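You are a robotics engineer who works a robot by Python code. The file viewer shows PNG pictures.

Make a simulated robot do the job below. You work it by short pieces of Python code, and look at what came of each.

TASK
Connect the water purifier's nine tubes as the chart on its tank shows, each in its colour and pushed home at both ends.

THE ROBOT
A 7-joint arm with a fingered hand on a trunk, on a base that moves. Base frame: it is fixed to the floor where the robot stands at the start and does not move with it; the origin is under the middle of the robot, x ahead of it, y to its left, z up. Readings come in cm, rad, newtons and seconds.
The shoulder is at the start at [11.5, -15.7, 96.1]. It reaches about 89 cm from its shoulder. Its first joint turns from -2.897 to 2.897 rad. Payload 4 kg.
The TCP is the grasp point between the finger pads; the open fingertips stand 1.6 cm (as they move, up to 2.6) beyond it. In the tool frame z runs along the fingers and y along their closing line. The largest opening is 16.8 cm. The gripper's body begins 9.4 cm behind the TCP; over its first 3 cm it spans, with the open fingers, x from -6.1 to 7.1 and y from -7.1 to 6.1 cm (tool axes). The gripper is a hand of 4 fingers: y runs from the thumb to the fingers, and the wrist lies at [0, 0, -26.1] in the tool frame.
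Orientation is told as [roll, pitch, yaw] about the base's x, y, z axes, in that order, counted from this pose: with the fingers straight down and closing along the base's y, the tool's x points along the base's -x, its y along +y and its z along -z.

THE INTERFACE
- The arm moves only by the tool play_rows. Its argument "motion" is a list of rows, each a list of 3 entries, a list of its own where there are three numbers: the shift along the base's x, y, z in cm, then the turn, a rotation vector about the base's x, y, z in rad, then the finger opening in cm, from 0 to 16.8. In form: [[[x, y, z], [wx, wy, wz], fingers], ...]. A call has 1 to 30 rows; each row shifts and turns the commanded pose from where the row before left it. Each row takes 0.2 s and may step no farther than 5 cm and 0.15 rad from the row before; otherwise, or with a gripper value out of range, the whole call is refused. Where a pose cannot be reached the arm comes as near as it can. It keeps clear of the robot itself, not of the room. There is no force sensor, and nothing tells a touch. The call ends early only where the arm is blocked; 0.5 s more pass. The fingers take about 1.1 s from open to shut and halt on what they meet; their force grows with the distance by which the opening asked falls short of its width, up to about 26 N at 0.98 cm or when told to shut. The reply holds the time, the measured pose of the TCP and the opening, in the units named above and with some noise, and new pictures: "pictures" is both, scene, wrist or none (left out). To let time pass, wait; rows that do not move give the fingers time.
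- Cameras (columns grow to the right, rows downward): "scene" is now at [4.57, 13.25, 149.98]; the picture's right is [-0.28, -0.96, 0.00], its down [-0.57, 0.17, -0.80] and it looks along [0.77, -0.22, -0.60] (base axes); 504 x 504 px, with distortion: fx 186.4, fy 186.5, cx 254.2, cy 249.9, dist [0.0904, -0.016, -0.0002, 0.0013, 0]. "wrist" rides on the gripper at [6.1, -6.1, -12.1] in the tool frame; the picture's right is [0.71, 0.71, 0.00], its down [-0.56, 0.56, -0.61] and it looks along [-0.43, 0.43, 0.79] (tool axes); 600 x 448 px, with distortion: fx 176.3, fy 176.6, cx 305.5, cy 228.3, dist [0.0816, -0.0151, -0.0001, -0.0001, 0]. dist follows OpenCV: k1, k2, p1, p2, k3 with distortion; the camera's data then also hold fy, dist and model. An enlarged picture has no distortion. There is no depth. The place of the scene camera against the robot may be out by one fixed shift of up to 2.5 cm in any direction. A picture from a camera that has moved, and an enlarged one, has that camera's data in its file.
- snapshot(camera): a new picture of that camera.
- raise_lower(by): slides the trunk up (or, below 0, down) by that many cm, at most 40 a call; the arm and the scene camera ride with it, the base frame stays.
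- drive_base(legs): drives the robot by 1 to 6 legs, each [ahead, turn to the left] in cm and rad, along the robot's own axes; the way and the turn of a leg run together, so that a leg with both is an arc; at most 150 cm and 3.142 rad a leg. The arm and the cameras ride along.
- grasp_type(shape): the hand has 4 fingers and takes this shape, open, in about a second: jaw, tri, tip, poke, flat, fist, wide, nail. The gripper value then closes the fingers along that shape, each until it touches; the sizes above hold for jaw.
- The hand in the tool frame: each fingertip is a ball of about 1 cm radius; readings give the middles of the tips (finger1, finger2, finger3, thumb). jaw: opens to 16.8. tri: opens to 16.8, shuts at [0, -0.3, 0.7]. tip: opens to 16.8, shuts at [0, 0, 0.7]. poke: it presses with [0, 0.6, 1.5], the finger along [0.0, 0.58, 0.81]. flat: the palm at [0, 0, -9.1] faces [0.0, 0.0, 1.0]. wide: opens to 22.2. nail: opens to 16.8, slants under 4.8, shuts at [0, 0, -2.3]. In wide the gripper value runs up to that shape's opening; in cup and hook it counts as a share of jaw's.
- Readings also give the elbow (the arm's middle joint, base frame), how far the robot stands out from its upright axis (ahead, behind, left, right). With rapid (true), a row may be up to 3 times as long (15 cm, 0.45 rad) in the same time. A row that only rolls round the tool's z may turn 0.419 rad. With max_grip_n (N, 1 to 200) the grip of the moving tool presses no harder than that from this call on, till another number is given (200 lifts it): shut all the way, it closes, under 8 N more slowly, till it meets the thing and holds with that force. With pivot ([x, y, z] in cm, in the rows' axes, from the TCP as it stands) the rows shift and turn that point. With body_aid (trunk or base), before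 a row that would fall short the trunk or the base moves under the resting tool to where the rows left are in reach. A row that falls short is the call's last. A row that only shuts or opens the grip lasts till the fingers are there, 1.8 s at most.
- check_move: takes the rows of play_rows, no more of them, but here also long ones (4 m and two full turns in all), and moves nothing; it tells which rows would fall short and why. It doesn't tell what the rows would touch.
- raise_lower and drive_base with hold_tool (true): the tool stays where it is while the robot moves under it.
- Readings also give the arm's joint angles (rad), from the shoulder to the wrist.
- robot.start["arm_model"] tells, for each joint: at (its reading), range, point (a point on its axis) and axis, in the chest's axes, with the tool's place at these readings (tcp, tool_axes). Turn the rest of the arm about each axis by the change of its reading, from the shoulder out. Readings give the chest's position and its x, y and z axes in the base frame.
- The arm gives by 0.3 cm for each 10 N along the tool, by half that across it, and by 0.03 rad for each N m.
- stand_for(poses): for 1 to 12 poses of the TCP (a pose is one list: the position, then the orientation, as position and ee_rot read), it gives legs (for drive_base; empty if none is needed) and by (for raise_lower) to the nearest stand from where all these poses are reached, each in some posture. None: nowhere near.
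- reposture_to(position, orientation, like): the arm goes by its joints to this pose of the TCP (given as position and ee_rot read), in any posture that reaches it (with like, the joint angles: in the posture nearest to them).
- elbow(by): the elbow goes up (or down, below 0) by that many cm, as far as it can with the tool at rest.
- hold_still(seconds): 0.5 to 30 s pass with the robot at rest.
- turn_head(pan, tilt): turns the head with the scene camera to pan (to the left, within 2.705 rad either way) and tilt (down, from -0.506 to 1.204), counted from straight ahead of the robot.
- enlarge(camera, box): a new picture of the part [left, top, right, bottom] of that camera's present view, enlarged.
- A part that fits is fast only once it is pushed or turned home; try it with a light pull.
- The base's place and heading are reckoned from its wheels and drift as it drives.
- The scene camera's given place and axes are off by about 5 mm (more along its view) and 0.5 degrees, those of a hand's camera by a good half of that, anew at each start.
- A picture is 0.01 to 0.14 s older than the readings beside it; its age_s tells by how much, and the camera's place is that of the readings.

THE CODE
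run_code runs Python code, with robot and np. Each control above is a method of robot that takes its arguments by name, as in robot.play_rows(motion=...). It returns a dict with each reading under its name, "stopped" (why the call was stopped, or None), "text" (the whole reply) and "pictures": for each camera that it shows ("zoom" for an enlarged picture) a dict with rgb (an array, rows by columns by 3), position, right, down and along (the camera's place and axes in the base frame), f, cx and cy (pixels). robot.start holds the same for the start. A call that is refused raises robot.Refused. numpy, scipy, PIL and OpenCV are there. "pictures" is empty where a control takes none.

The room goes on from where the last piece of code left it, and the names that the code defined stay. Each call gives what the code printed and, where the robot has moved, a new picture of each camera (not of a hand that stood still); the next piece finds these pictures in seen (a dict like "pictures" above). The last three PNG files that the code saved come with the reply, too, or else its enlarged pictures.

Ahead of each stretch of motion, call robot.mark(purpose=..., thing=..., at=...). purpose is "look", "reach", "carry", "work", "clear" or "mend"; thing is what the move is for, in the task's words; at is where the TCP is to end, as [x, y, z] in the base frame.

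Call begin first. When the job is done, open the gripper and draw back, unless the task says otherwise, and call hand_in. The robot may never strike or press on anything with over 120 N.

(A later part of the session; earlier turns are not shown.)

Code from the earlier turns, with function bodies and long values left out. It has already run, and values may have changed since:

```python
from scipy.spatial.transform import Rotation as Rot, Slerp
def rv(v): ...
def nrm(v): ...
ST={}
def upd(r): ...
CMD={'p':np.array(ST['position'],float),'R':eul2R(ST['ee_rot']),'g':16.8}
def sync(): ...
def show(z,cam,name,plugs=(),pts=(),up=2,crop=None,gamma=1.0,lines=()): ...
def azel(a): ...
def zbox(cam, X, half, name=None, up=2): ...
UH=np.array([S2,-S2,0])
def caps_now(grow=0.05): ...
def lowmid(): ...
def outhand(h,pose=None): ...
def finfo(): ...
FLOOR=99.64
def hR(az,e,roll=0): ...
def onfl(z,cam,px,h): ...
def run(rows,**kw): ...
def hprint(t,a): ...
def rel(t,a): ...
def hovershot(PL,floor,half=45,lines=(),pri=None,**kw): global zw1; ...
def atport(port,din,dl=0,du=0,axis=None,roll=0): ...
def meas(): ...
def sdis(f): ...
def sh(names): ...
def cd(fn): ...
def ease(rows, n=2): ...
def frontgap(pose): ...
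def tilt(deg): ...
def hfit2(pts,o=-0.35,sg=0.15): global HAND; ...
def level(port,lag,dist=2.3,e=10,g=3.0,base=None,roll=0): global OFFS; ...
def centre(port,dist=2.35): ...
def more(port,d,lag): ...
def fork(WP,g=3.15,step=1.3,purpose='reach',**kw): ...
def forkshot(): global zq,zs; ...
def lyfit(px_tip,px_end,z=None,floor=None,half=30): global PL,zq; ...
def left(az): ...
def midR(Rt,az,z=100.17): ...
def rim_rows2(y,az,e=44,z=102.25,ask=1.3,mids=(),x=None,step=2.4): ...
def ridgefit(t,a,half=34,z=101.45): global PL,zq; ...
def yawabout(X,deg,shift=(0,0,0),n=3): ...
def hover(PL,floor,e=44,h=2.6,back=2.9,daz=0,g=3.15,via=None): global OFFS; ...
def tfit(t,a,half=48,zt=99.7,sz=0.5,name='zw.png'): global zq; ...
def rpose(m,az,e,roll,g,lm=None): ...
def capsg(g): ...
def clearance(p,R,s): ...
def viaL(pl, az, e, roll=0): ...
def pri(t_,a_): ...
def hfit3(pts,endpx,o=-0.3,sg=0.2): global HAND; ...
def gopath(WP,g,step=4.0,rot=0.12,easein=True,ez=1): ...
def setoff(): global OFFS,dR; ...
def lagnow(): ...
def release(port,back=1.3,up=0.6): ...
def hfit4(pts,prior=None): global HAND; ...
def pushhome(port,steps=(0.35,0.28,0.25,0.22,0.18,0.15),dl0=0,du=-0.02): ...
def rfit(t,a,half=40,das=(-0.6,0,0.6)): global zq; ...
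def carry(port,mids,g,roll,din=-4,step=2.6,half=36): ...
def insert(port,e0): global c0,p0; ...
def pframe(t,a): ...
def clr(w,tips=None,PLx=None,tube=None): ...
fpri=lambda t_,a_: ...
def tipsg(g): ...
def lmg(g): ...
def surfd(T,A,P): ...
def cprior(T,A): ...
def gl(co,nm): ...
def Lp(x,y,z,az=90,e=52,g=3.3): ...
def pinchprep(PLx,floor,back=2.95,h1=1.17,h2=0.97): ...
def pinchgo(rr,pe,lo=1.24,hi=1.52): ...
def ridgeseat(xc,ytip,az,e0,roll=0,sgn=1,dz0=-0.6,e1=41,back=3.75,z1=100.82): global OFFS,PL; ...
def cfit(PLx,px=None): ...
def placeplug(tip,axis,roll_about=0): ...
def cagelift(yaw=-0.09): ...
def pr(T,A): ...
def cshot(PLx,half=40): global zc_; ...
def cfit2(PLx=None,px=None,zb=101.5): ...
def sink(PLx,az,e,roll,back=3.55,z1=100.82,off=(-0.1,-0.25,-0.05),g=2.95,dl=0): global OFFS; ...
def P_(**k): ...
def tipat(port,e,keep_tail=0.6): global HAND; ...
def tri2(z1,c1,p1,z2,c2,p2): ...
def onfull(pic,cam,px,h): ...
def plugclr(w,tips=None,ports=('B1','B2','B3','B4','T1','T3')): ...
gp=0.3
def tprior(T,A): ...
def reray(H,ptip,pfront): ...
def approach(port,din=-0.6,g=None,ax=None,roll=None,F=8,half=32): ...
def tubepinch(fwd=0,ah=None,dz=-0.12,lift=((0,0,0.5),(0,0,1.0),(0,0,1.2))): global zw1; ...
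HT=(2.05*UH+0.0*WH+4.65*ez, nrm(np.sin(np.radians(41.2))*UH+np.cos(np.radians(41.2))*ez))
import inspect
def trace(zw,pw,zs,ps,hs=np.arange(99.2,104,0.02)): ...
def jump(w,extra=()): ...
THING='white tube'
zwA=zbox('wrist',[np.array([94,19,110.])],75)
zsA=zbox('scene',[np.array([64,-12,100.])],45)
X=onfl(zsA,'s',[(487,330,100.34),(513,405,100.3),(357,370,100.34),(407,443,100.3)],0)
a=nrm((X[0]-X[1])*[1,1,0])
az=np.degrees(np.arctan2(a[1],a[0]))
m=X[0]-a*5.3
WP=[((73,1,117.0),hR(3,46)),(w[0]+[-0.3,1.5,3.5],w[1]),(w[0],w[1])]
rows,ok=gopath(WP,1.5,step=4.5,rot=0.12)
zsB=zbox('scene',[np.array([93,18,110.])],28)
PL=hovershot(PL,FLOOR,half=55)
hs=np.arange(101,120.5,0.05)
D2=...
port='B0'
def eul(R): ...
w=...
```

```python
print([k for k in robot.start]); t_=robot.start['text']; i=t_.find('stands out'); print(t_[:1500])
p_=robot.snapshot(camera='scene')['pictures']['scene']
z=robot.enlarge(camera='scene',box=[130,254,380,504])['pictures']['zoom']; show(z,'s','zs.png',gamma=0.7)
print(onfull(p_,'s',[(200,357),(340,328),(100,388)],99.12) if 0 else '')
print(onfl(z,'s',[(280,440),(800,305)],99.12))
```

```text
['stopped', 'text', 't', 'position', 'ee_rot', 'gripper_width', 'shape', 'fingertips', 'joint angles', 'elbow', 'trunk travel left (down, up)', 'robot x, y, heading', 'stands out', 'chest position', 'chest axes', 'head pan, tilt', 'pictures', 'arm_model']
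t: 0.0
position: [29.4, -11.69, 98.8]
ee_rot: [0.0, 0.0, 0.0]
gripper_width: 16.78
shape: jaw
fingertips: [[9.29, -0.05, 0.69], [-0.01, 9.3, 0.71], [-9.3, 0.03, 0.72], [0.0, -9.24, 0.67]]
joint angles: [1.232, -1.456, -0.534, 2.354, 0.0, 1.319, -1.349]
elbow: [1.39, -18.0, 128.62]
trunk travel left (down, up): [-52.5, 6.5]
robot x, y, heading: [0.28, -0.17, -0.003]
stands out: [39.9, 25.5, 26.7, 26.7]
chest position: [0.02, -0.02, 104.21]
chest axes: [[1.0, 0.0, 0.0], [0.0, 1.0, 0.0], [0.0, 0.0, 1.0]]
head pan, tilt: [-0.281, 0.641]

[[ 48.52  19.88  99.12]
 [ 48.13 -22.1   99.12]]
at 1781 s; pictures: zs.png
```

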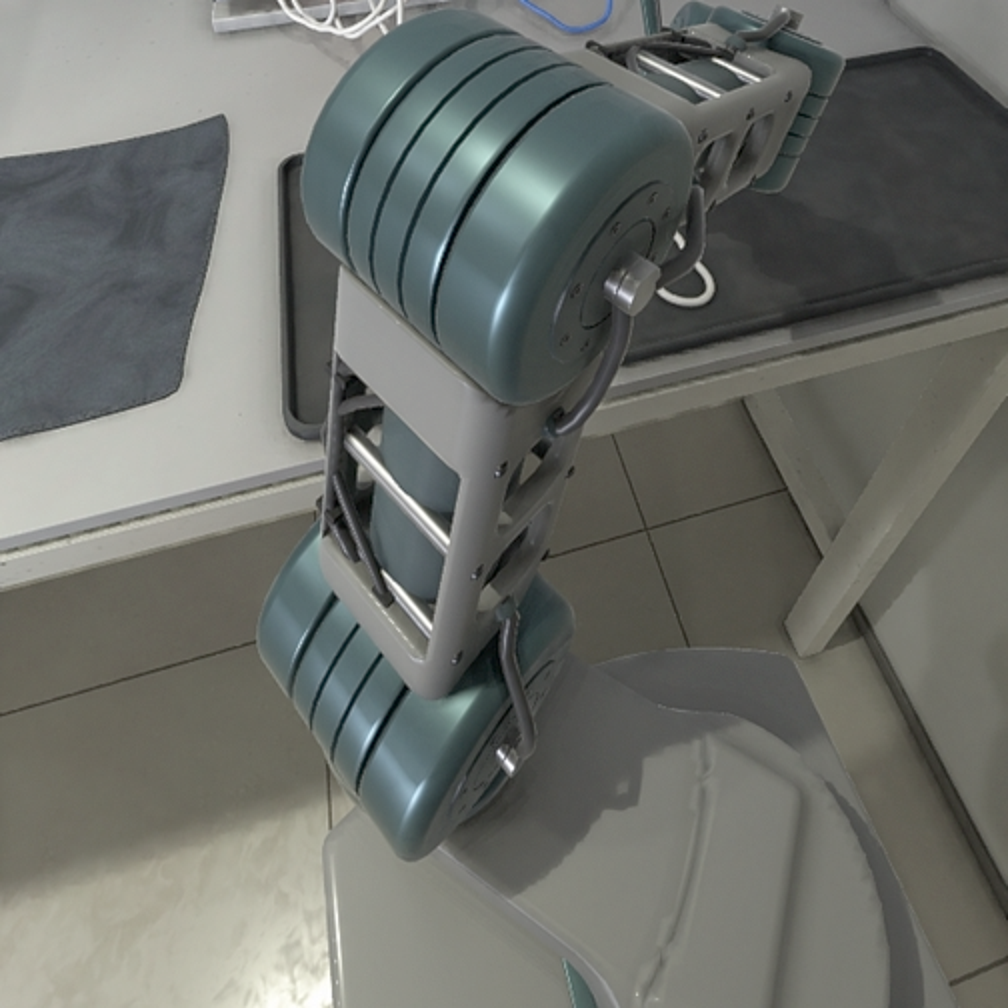

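```python
t,a=PL; ah=nrm(a*[1,1,0]); lf=np.array([-ah[1],ah[0],0])
m=t-ah*4.95-lf*0.1; m[2]=100.56
d=m-lowmid(); print(d)
rows=[[[d[0]*0.7,d[1]*0.7,d[2]*0.3],[0,0,0],1.5],[[d[0]*0.3,d[1]*0.3,d[2]*0.35],[0,0,0],1.5],[[0,0,d[2]*0.25],[0,0,0],1.5],[[0,0,d[2]*0.1],[0,0,0],1.5]]
robot.mark(purpose='reach',thing=THING,at=(CMD['p']+d).tolist())
run(rows); finfo(); print(lowmid(), rel(*PL))
zw1=zbox('wrist',[lowmid()+meas()[1]@(1.4*UH+1.6*np.array([0,0,1.]))],42); show(zw1,'w','zw.png',[outhand(HT)],gamma=0.6)
```

```text
[ 0.47 -0.12 -2.82]
t 1782.5 stop None cmd [ 68.38 -14.17 101.82] read-cmd [ 0.11 -0.11  0.13] g 1.51 q [-0.81  1.82  0.15  2.1  -0.56  0.33  1.83]
   err [ 0.12 -0.07  0.06] [ 0. -0.  0.]
g 1.51 tips(u,w,z): cam side [ 1.2  -1.17  0.67] [1.2  1.23 0.67] far side [-1.1  -1.14  0.49] [-1.13  1.17  0.64] z world [102.16 100.79 100.66 102.17]
[ 68.05 -14.16 100.72] [ 4.86 -0.29  0.29]
at 1783 s; pictures: scene, wrist, zw.png
```

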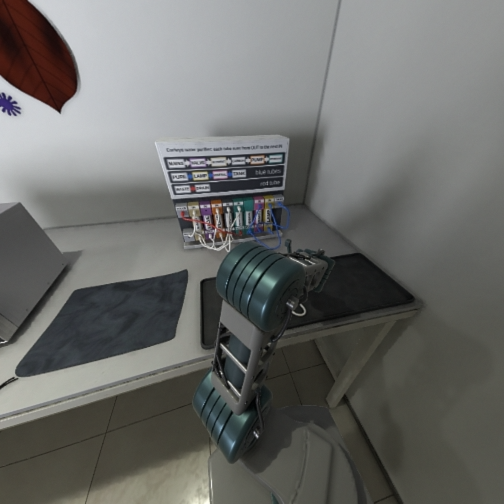

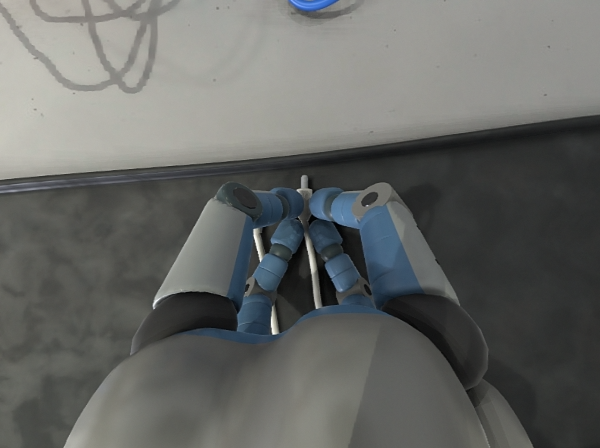

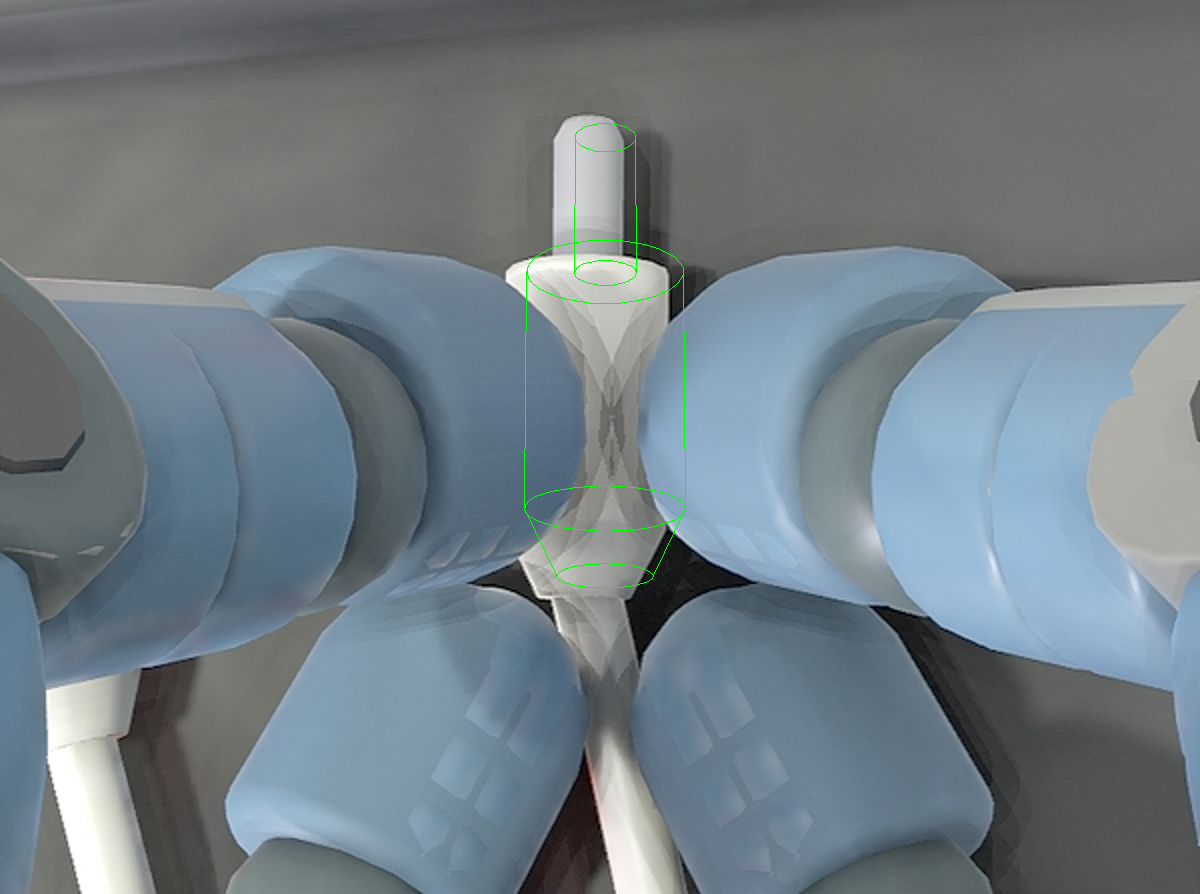

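```python
run([[(lf*0.08+[0,0,-0.1]).tolist(),[0,0,0],1.5]],quiet=True)
tubepinch(0,ah)
```

```text
g 0.0 tips(u,w,z): cam side [ 0.87 -0.74  0.83] [0.64 0.74 0.91] far side [-1.01 -1.    0.69] [-0.87  0.86  0.85] z world [101.72 100.59 100.57 101.52]
[ 68.23 -14.2  100.57]
0.742462120245875 0.9263098833543773
g 0.0 tips(u,w,z): cam side [ 0.67 -0.76  0.85] [0.62 0.66 0.75] far side [-0.82 -0.91  0.66] [-0.87  0.86  0.85] z world [103.92 103.08 102.91 103.96]
at 1787 s; pictures: scene, wrist, zw.png
```

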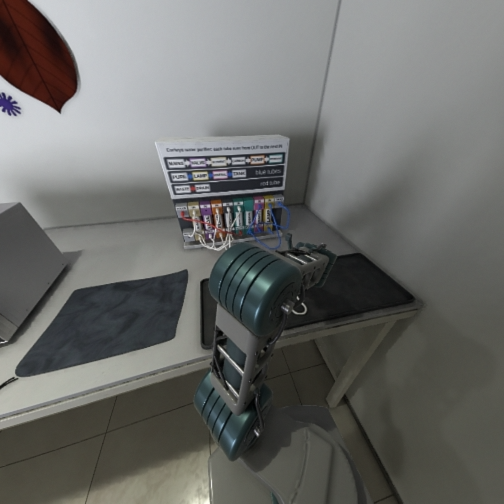

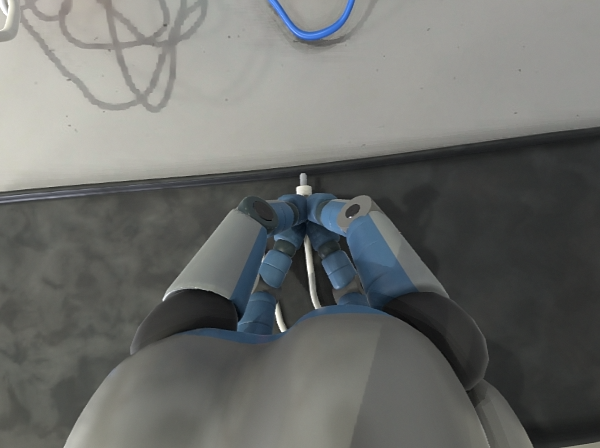

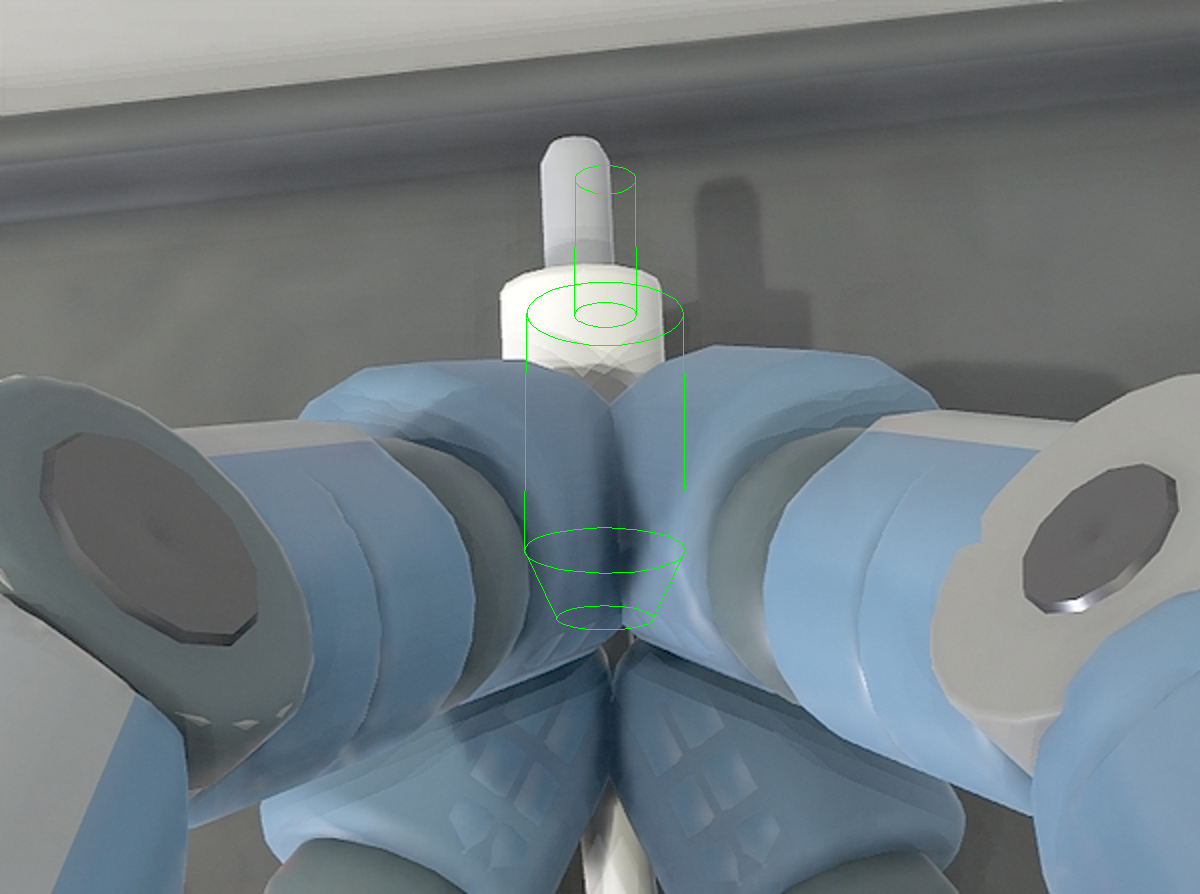

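```python
robot.mark(purpose='mend',thing=THING,at=(CMD['p']+[0,0,-2.8]).tolist())
run([[[0,0,-1.3],[0,0,0],gp],[[0,0,-1.0],[0,0,0],gp],[[0,0,-0.3],[0,0,0],gp],[[0,0,0.05],[0,0,0],1.6],[(lf*0.12+ah*0.12+[0,0,-0.1]).tolist(),[0,0,0],1.6]],max_grip_n=8); finfo(); print(lowmid())
zw0=zbox('wrist',[lowmid()+meas()[1]@(1.4*UH+1.6*np.array([0,0,1.]))],42); show(zw0,'w','zw0.png',[outhand(HT)],gamma=0.6)
```

```text
t 1788.7 stop None cmd [ 68.53 -13.99 101.57] read-cmd [-0.08 -0.1   0.26] g 1.74 q [-0.8   1.81  0.14  2.11 -0.55  0.32  1.83]
   err [ 0.01 -0.12  0.15] [ 0. -0.  0.]
g 1.74 tips(u,w,z): cam side [ 1.18 -1.2   0.6 ] [1.29 1.33 0.71] far side [-1.15 -1.24  0.63] [-1.21  1.17  0.62] z world [102.04 100.48 100.46 102.03]
[ 68.05 -14.08 100.47]
at 1789 s; pictures: scene, wrist, zw0.png
```

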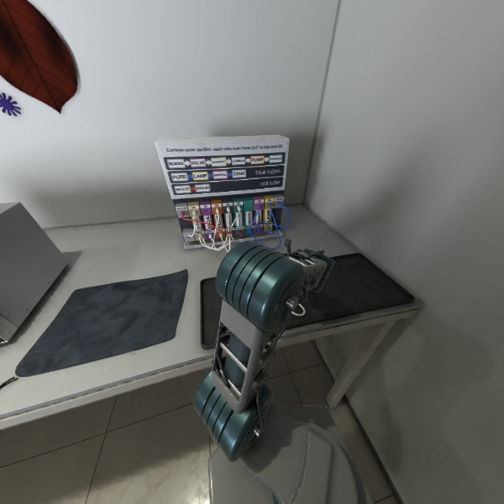

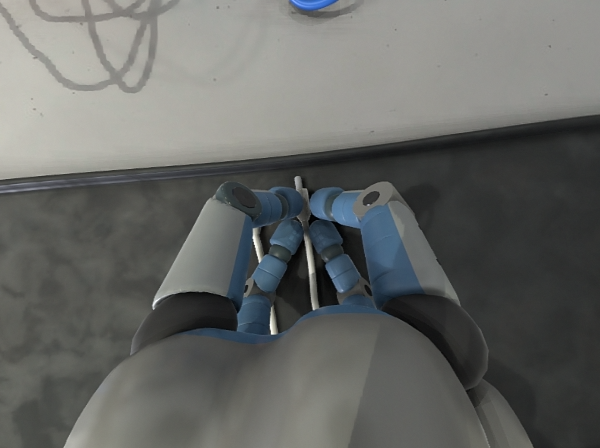

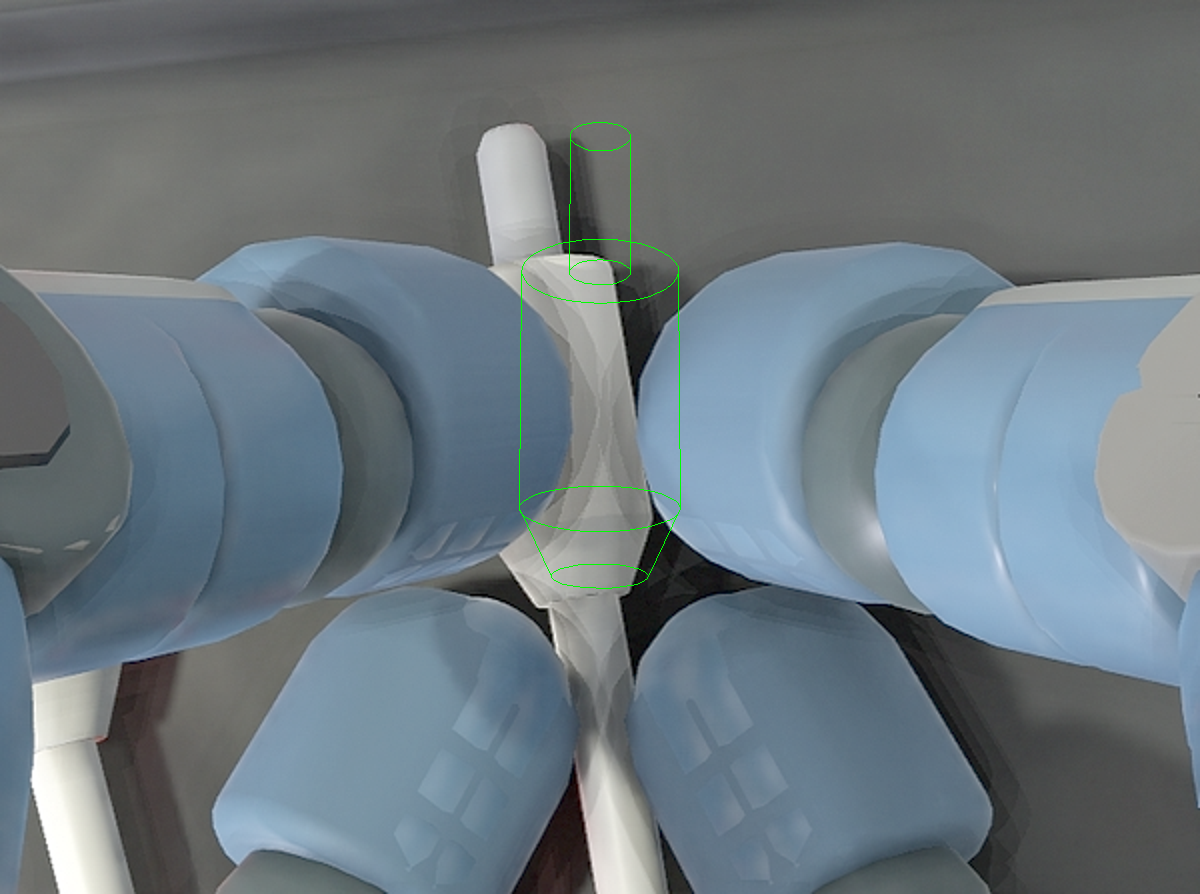

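```python
m=lowmid(); Rz=rv(np.array([0,0,np.radians(9)])); p_=CMD['p']; d=(m+Rz@(p_-m))-p_
run([[(d+[0,0,0.02]).tolist(),[0,0,np.radians(8.5)],1.6]],quiet=True)
robot.mark(purpose='reach',thing=THING,at=CMD['p'].tolist())
run([[[0,0,-0.1],[0,0,0],gp],[[0,0,-0.1],[0,0,0],gp]],max_grip_n=8,quiet=True); finfo(); print(lowmid())
robot.mark(purpose='carry',thing=THING,at=(CMD['p']+[0,0,3]).tolist())
run([[list(d),[0,0,0],gp] for d in ((0,0,0.5),(0,0,1.1),(0,0,1.4))],max_grip_n=8,quiet=True); finfo()
zw1=zbox('wrist',[lowmid()+meas()[1]@(1.4*UH+1.6*np.array([0,0,1.]))],42); show(zw1,'w','zw.png',[outhand(HT)],gamma=0.6)
```

```text
g 0.0 tips(u,w,z): cam side [ 0.73 -0.73  0.88] [0.59 0.66 0.89] far side [-1.   -0.98  0.65] [-0.95  1.03  0.81] z world [101.6  100.64 100.54 101.49]
[ 68.25 -14.   100.59]
g 0.0 tips(u,w,z): cam side [ 0.73 -0.73  0.88] [0.54 0.58 0.91] far side [-1.   -0.98  0.65] [-0.95  1.03  0.81] z world [104.1  103.15 103.05 103.95]
at 1792 s; pictures: scene, wrist, zw.png
```

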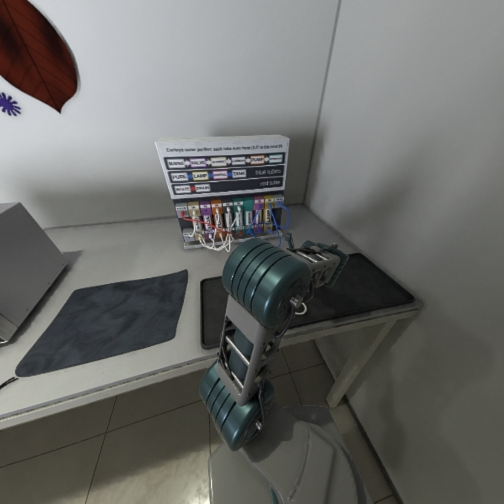

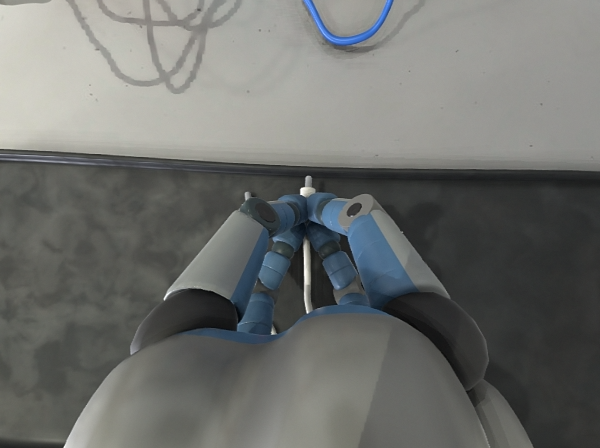

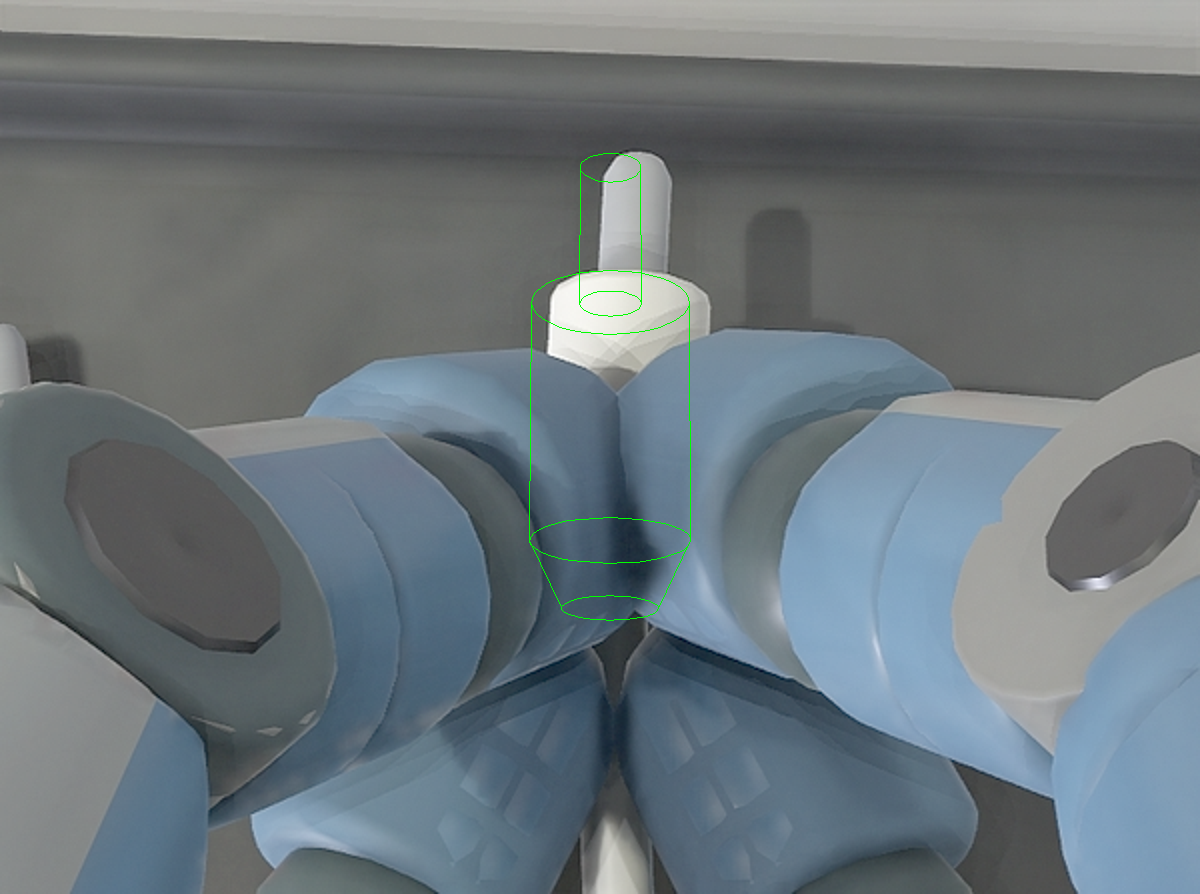

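```python
T,F,Hh=reray(HT,(638,167),(630,302)); a=nrm(0.5*nrm(F-Hh)+0.5*nrm(T-F)); HAND=hprint(F+1.31*a,a)
WP=[((68,-13,111.0),hR(1,47)),((67,-7,119.0),hR(0,44)),((66.5,4,123.0),hR(0,42))]
rows,ok=gopath(WP,gp,step=3.2,rot=0.1)
if ok:
    robot.mark(purpose='carry',thing=THING,at=atport('B0',-4,0,0,tilt(1.5),-55)[0].tolist())
    run(rows,max_grip_n=8); finfo()
zs1=zbox('scene',[np.array([62,4,110.])],75); show(zs1,'s','zs.png',gamma=0.7)
```

```text
back 4.96 left 0.01 up 0.30 tip uwz [ 2.06 -0.26  4.65] theta 41.2 lat -3.2
12 rows: every row is in reach
t 1795.1 stop None cmd [ 66.5   4.  123. ] read-cmd [0.01 0.09 0.1 ] g 0.0 q [-0.97  1.74 -0.39  1.93 -0.79  0.75  2.38]
   err [0.18 0.1  0.03] [0. 0. 0.]
g 0.0 tips(u,w,z): cam side [ 0.73 -0.73  0.88] [0.54 0.58 0.91] far side [-1.   -0.98  0.65] [-0.95  1.03  0.81] z world [122.97 121.84 121.78 122.81]
at 1796 s; pictures: scene, wrist, zs.png
```

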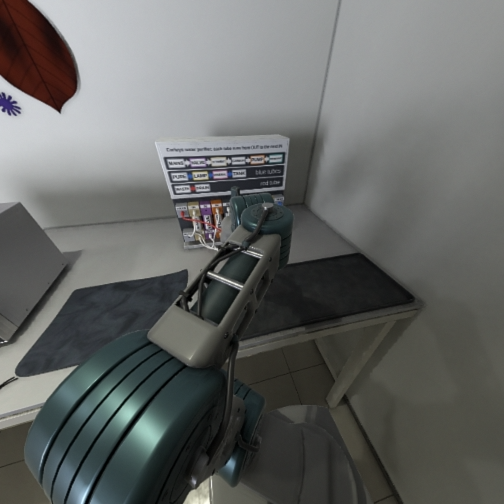

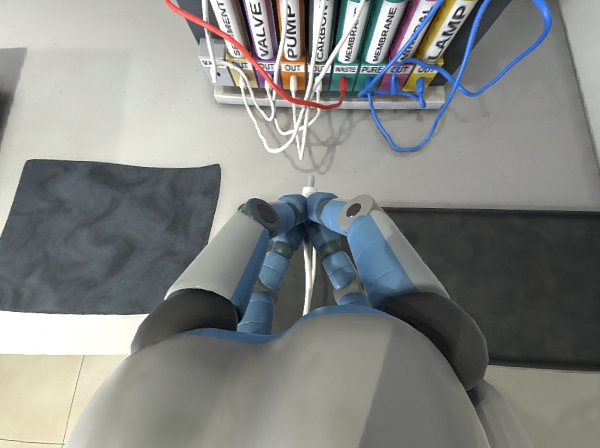

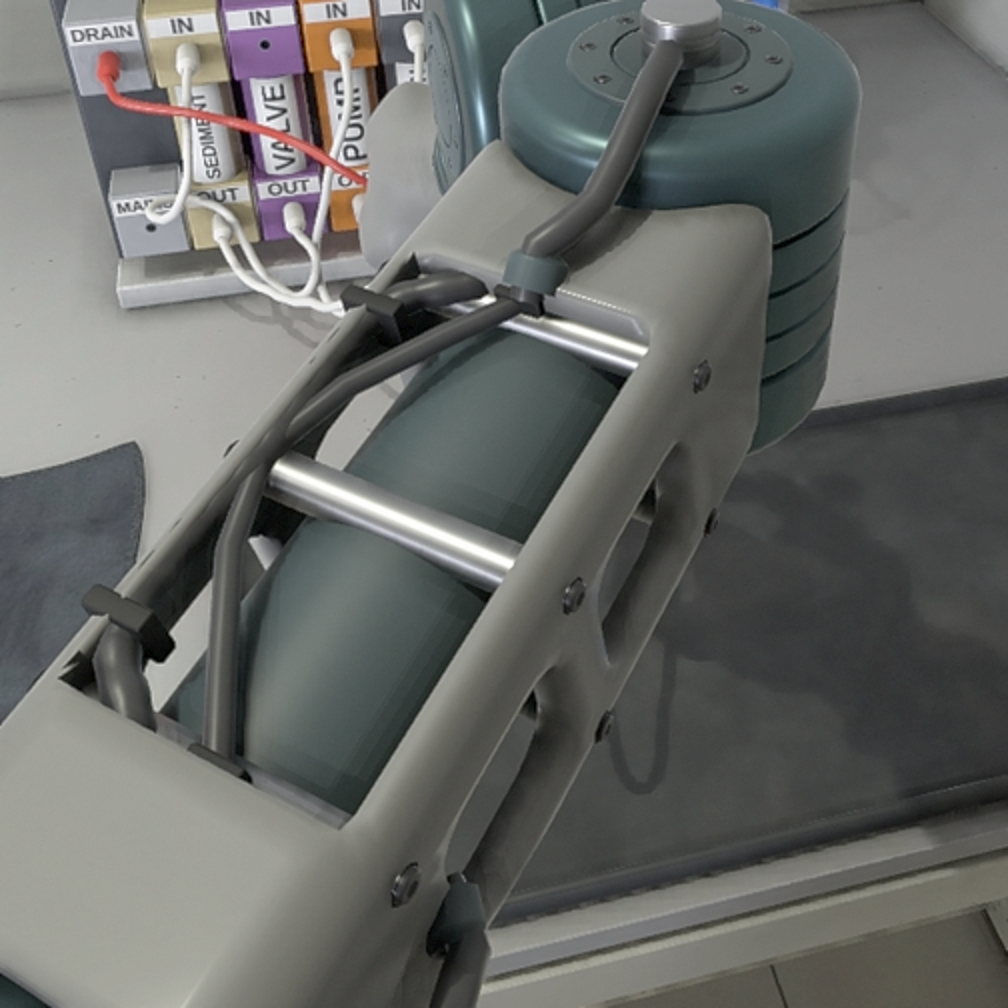

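```python
def Rr(az,e,roll): 
    ah_=np.array([np.cos(np.radians(az)),np.sin(np.radians(az)),0]); return rv(ah_*np.radians(roll))@hR(az,e)
WP=[((69,17,123.0),Rr(0,42,-8)),((73,30,121.0),Rr(0,42,-25))]
rows,ok=gopath(WP,gp,step=4.0,rot=0.1)
if ok:
    run(rows,max_grip_n=8); finfo()
    r=upd(robot.drive_base(legs=[[7.5,0.0]])); print(r['text'][:700]); sync(); finfo()
zs1=zbox('scene',[np.array([80,28,110.])],60); show(zs1,'s','zs.png',gamma=0.7)
```

```text
10 rows: every row is in reach
t 1800.3 stop None cmd [ 73.  30. 121.] read-cmd [-0.09  0.2   0.06] g 0.0 q [-1.44  0.69  0.36  1.24  1.1   0.64  1.83]
   err [-0.13  0.16 -0.1 ] [0. 0. 0.]
g 0.0 tips(u,w,z): cam side [ 0.73 -0.73  0.88] [0.54 0.58 0.91] far side [-1.   -0.98  0.65] [-0.95  1.03  0.81] z world [121.17 120.26 119.35 120.48]
t: 1802.2
position: [80.27, 30.13, 120.95]
ee_rot: [-0.278, 0.89, 2.423]
gripper_width: 0.0
shape: jaw
fingertips: [[1.03, 0.0, 0.88], [-0.01, 1.4, 0.65], [-1.4, -0.06, 0.81], [-0.03, -0.79, 0.91]]
joint angles: [-1.44, 0.688, 0.361, 1.234, 1.11, 0.639, 1.82]
elbow: [38.23, 25.4, 133.59]
trunk travel left (down, up): [-59.0, 0.0]
robot x, y, heading: [21.09, -0.22, 0.011]
stands out: [62.0, 25.5, 44.3, 26.7]
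chest position: [21.34, 0.18, 110.56]
chest axes: [[0.9999, 0.011, -0.0001], [-0.011, 0.9999, -0.0002], [0.0001, 0.0002, 1.0]]
head pan, tilt: [-0.281, 0.641]
g 0.0 tips(u,w,z): cam side [ 0.73 -0.73  0.88] [0.54 0.58 0.91] far side [-1.   -0.98  0.65] [-0.95  1.03  0.81] z world [121.2  120.29 119.36 120.49]
at 1803 s; pictures: scene, wrist, zs.png
```

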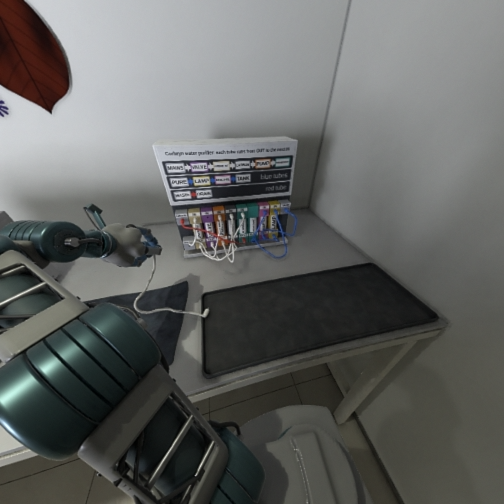

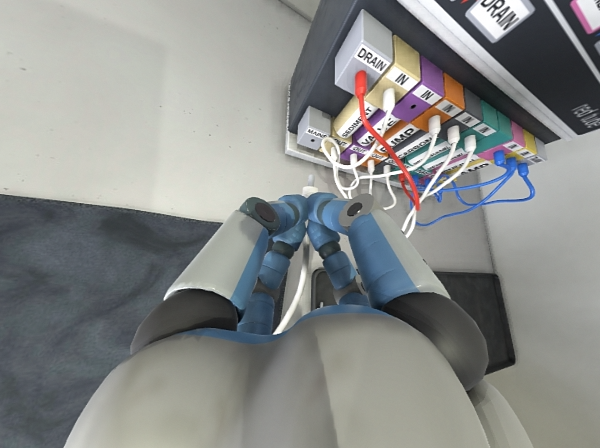

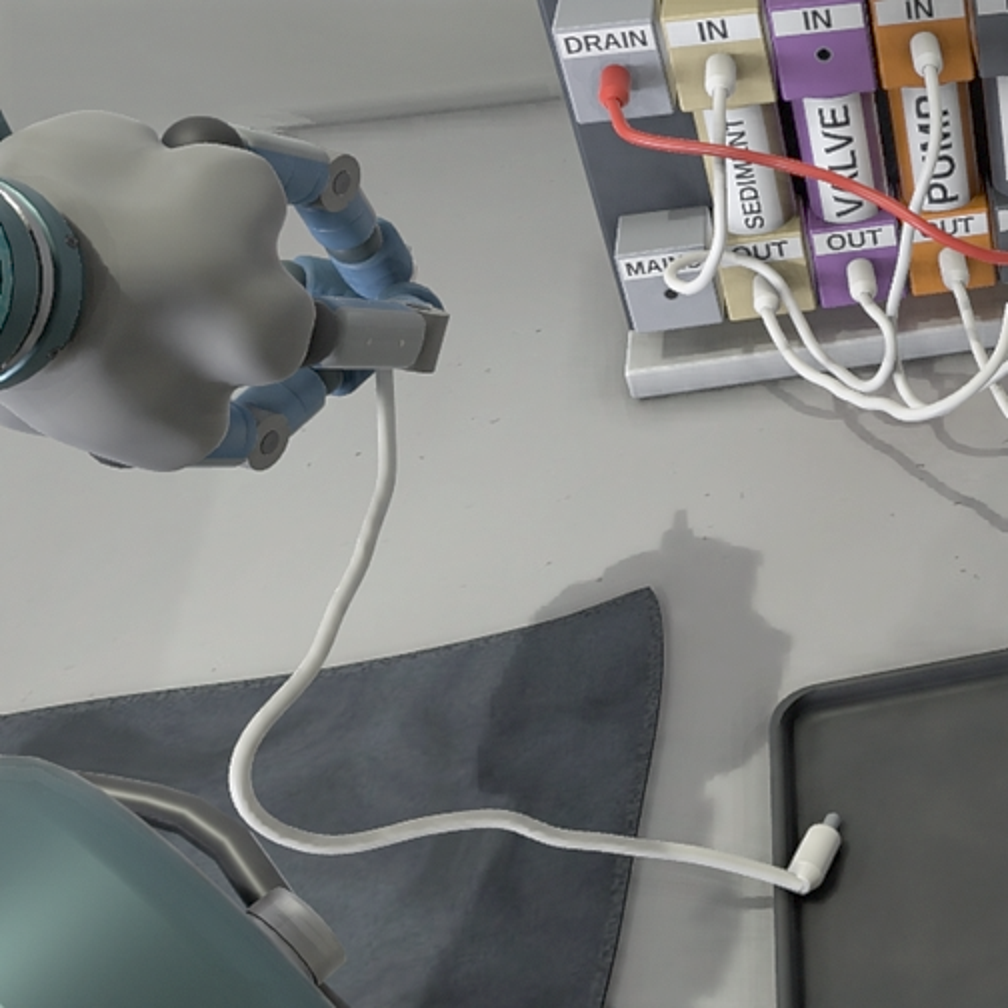

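```python
print(onfl(zs1,'s',[(805,885,101.0),(833,817,100.2),(652,590,99.2)],0).round(1))
try: print(onfull(seen['scene'],'s',[(75,262),(30,300)],99.12))
except Exception as ex: print(ex)
WP=[((79.5,28,126.0),Rr(0,42,-22)),((80,28,130.5),Rr(0,42,-20)),((85,33,131.0),Rr(0,42,-20)),((89,37,129.0),Rr(0,42,-22))]
rows,ok=gopath(WP,gp,step=3.0,rot=0.1)
if ok:
    robot.mark(purpose='carry',thing=THING,at=atport('B0',-4,0,0,tilt(1.5),-55)[0].tolist())
    run(rows,max_grip_n=8); finfo()
zs1=zbox('scene',[np.array([84,32,112.])],70); show(zs1,'s','zs.png',gamma=0.7)
```

```text
[[ 65.1  17.7 101. ]
 [ 68.7  16.4 100.2]
 [ 85.2  23.9  99.2]]
[[111.31  70.45  99.12]
 [ 91.39  75.4   99.12]]
11 rows: would fall short: row 5, 6, 7, 8, 10 (row 5: joint 5 at its end (1 is at the shoulder); short by 2.7 cm and 0.017 rad; no clear posture reaches the last pose from here; it does with the tool turned by [0.122, -0.122, 0.192] rad ab
at 1803 s; pictures: scene, wrist, zs.png
```

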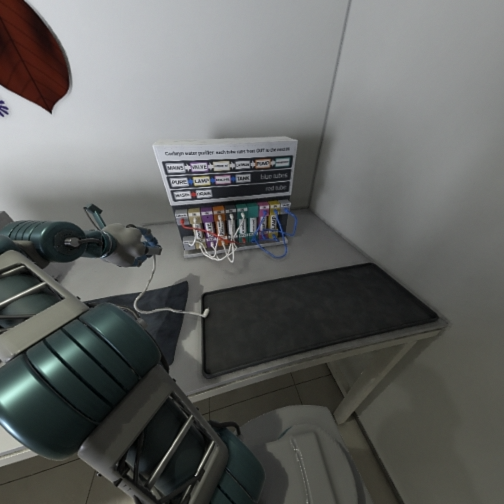

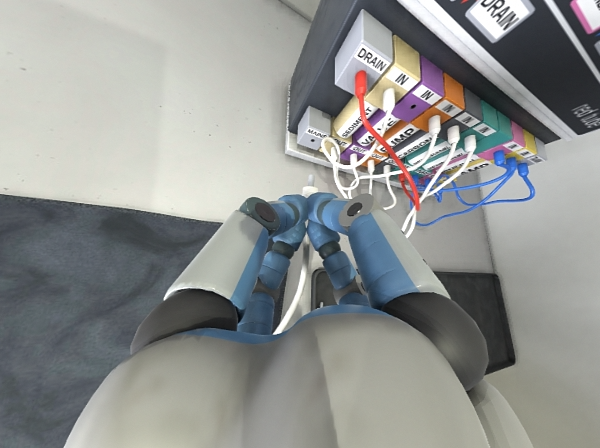

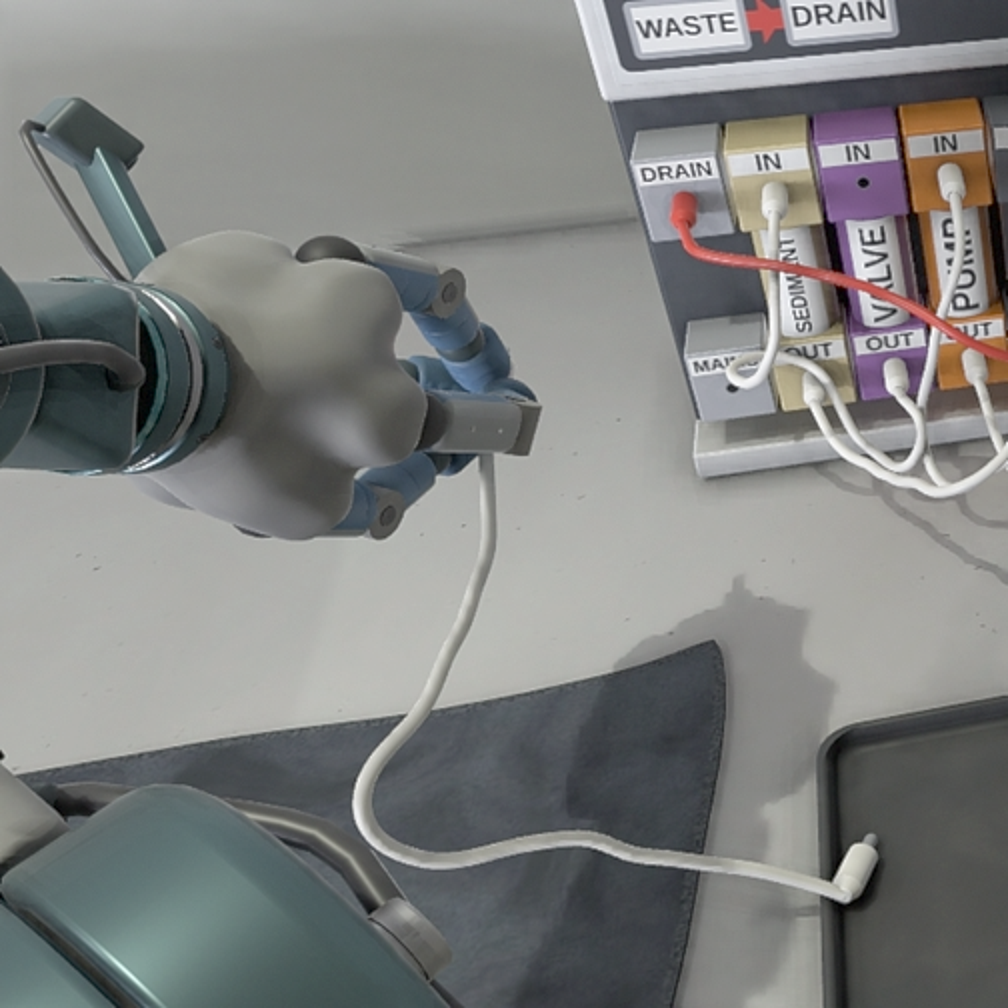

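```python
best=None
for az,e,ro,zt in [(0,42,-8,129),(10,42,-10,129),(15,42,-15,129),(10,40,0,129),(15,38,-10,129),(15,42,-15,127)]:
    WP=[((79.3,28,125.0),Rr(az/2,42,(-25+ro)/2)),((79,26.5,zt),Rr(az,e,ro)),((83,31,zt),Rr(az,e,ro)),((88,36,zt-2.5),Rr(az,e,ro))]
    rows,ok=gopath(WP,gp,step=3.0,rot=0.1); print(az,e,ro,zt,ok)
    if ok: best=rows; break
if best:
    robot.mark(purpose='carry',thing=THING,at=atport('B0',-4,0,0,tilt(1.5),-55)[0].tolist())
    run(best,max_grip_n=8); finfo()
zs1=zbox('scene',[np.array([84,32,112.])],70); show(zs1,'s','zs.png',gamma=0.7)
```

```text
11 rows: would fall short: row 7, 8, 10 (row 7: the arm can't take that pose from this posture; short by 2.0 cm and 0.0 rad; no clear posture reaches the last pose from here; it does with the base 10.0 cm ahead and 0.0 to the left; it does
0 42 -8 129 False
11 rows: every row is in reach
10 42 -10 129 True
t 1805.3 stop None cmd [ 88.   36.  126.5] read-cmd [ 0.02 -0.04 -0.09] g 0.0 q [-1.04  0.31  0.54  0.66  1.04  0.96  1.69]
   err [ 0.02 -0.03 -0.02] [-0.  0.  0.]
g 0.0 tips(u,w,z): cam side [ 0.73 -0.73  0.88] [0.54 0.58 0.91] far side [-1.04 -1.01  0.81] [-0.95  0.95  0.73] z world [126.57 125.37 125.14 126.18]
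at 1806 s; pictures: scene, wrist, zs.png
```

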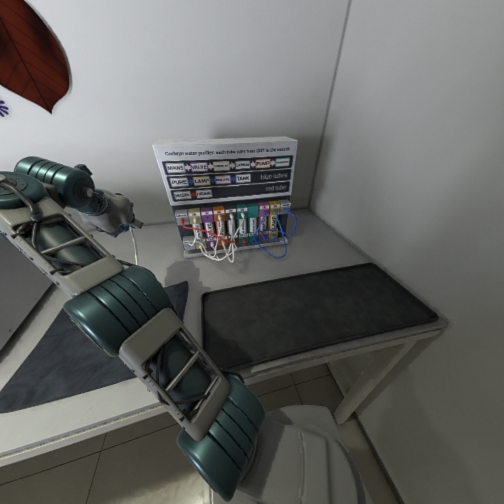

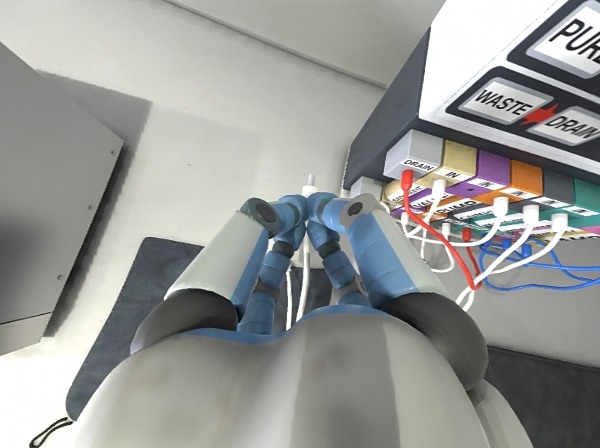

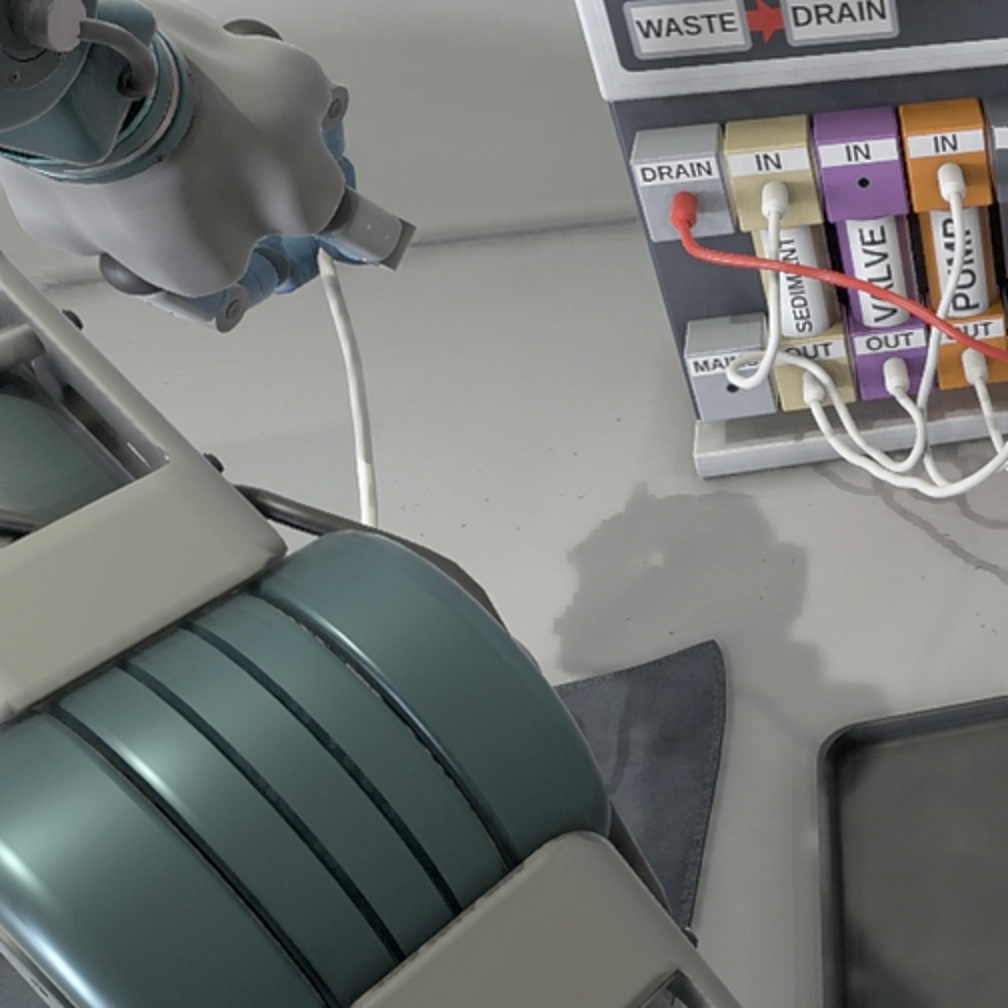

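```python
WP=[((91,38,121.0),Rr(8,42,-18)),((92,37,115.0),Rr(5,42,-30)),((91.5,32,110.5),Rr(2,42,-45))]
rows,ok=gopath(WP,gp,step=2.8,rot=0.1)
if ok:
    run(rows,max_grip_n=8); finfo()
zs1=zbox('scene',[np.array([88,30,106.])],55); show(zs1,'s','zs.png',gamma=0.7)
for ro in (-50,-55,-62):
    w=atport(port,2.3,0,0,tilt(1.5),ro); c=robot.check_move(motion=jump(w)); print(ro,c['text'].split('\n')[0][:160])
```

```text
11 rows: would fall short: row 3 (row 3: the arm can't take that pose from this posture; short by 0.9 cm and 0.017 rad; another posture of the arm reaches the last pose; with body_aid the robot looks for a place from which the rows are in 
-50 every row is in reach
-55 every row is in reach
-62 every row is in reach
at 1806 s; pictures: scene, wrist, zs.png
```

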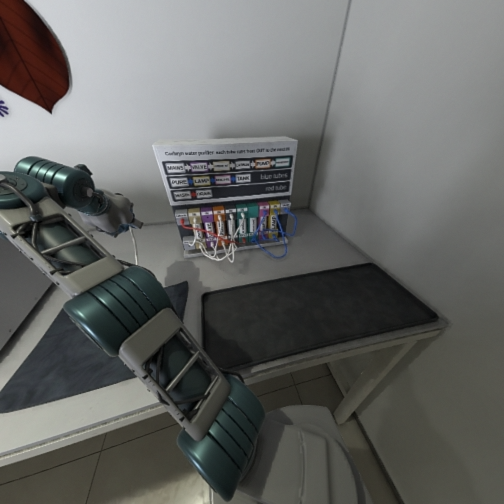

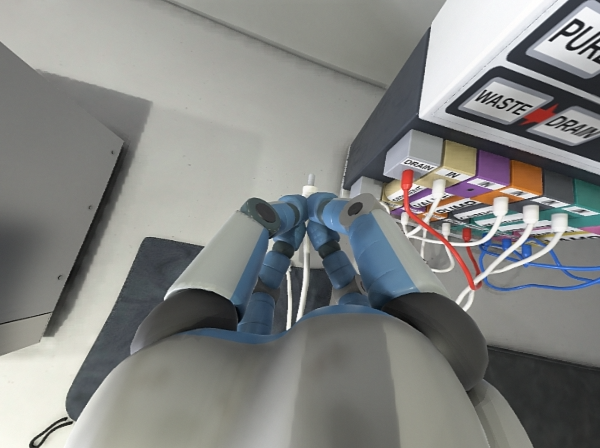

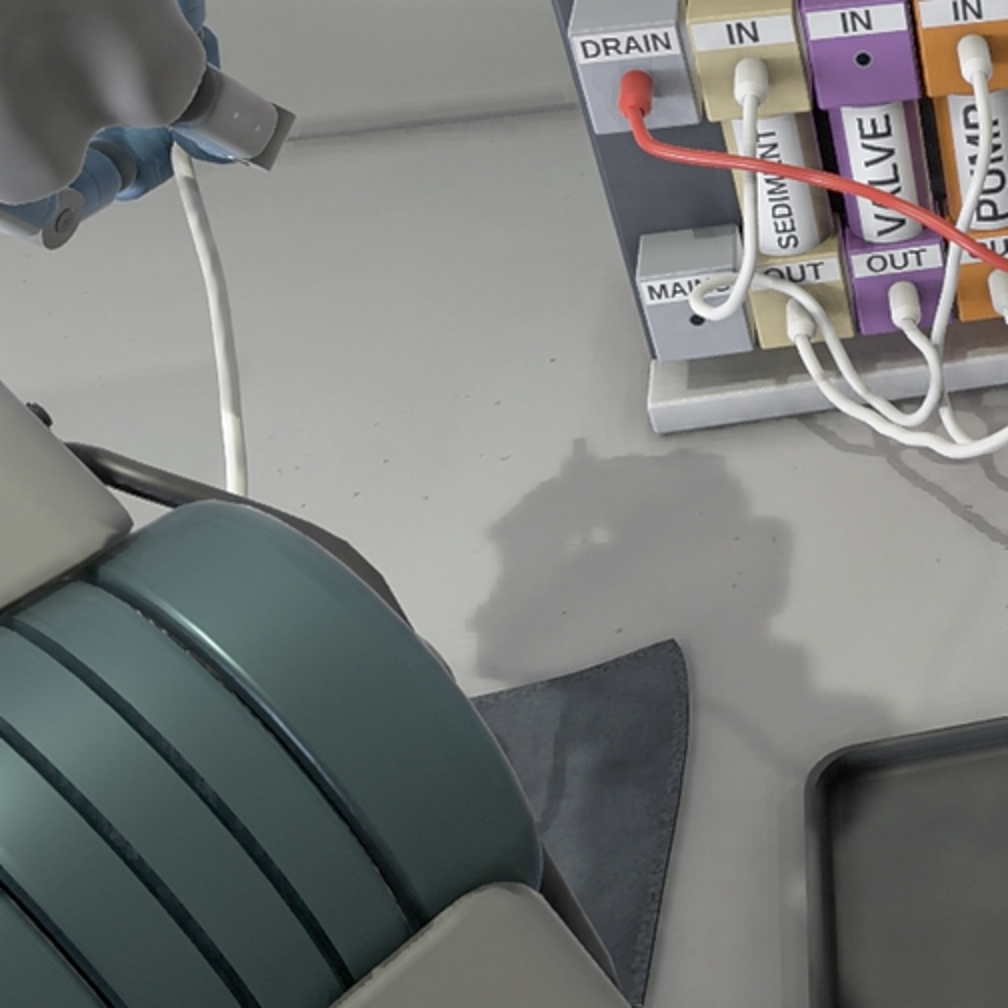

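```python
WP=[((89.5,37,121.0),Rr(10,42,-14)),((91,36.5,115.0),Rr(7,42,-26)),((91.3,32,110.5),Rr(2,42,-45))]
rows,ok=gopath(WP,gp,step=2.8,rot=0.1)
if ok:
    run(rows,max_grip_n=8); finfo()
zs1=zbox('scene',[np.array([88,30,106.])],55); show(zs1,'s','zs.png',gamma=0.7)
```

```text
11 rows: every row is in reach
t 1808.4 stop None cmd [ 91.3  32.  110.5] read-cmd [-0.06  0.04  0.14] g 0.0 q [-1.21  0.45  0.92  0.83  1.22  0.44  1.62]
   err [0.01 0.04 0.1 ] [ 0.  0. -0.]
g 0.0 tips(u,w,z): cam side [ 0.73 -0.73  0.88] [0.54 0.58 0.91] far side [-0.98 -0.99  0.72] [-1.06  0.96  0.73] z world [111.08 110.45 109.02 110.04]
at 1808 s; pictures: scene, wrist, zs.png
```

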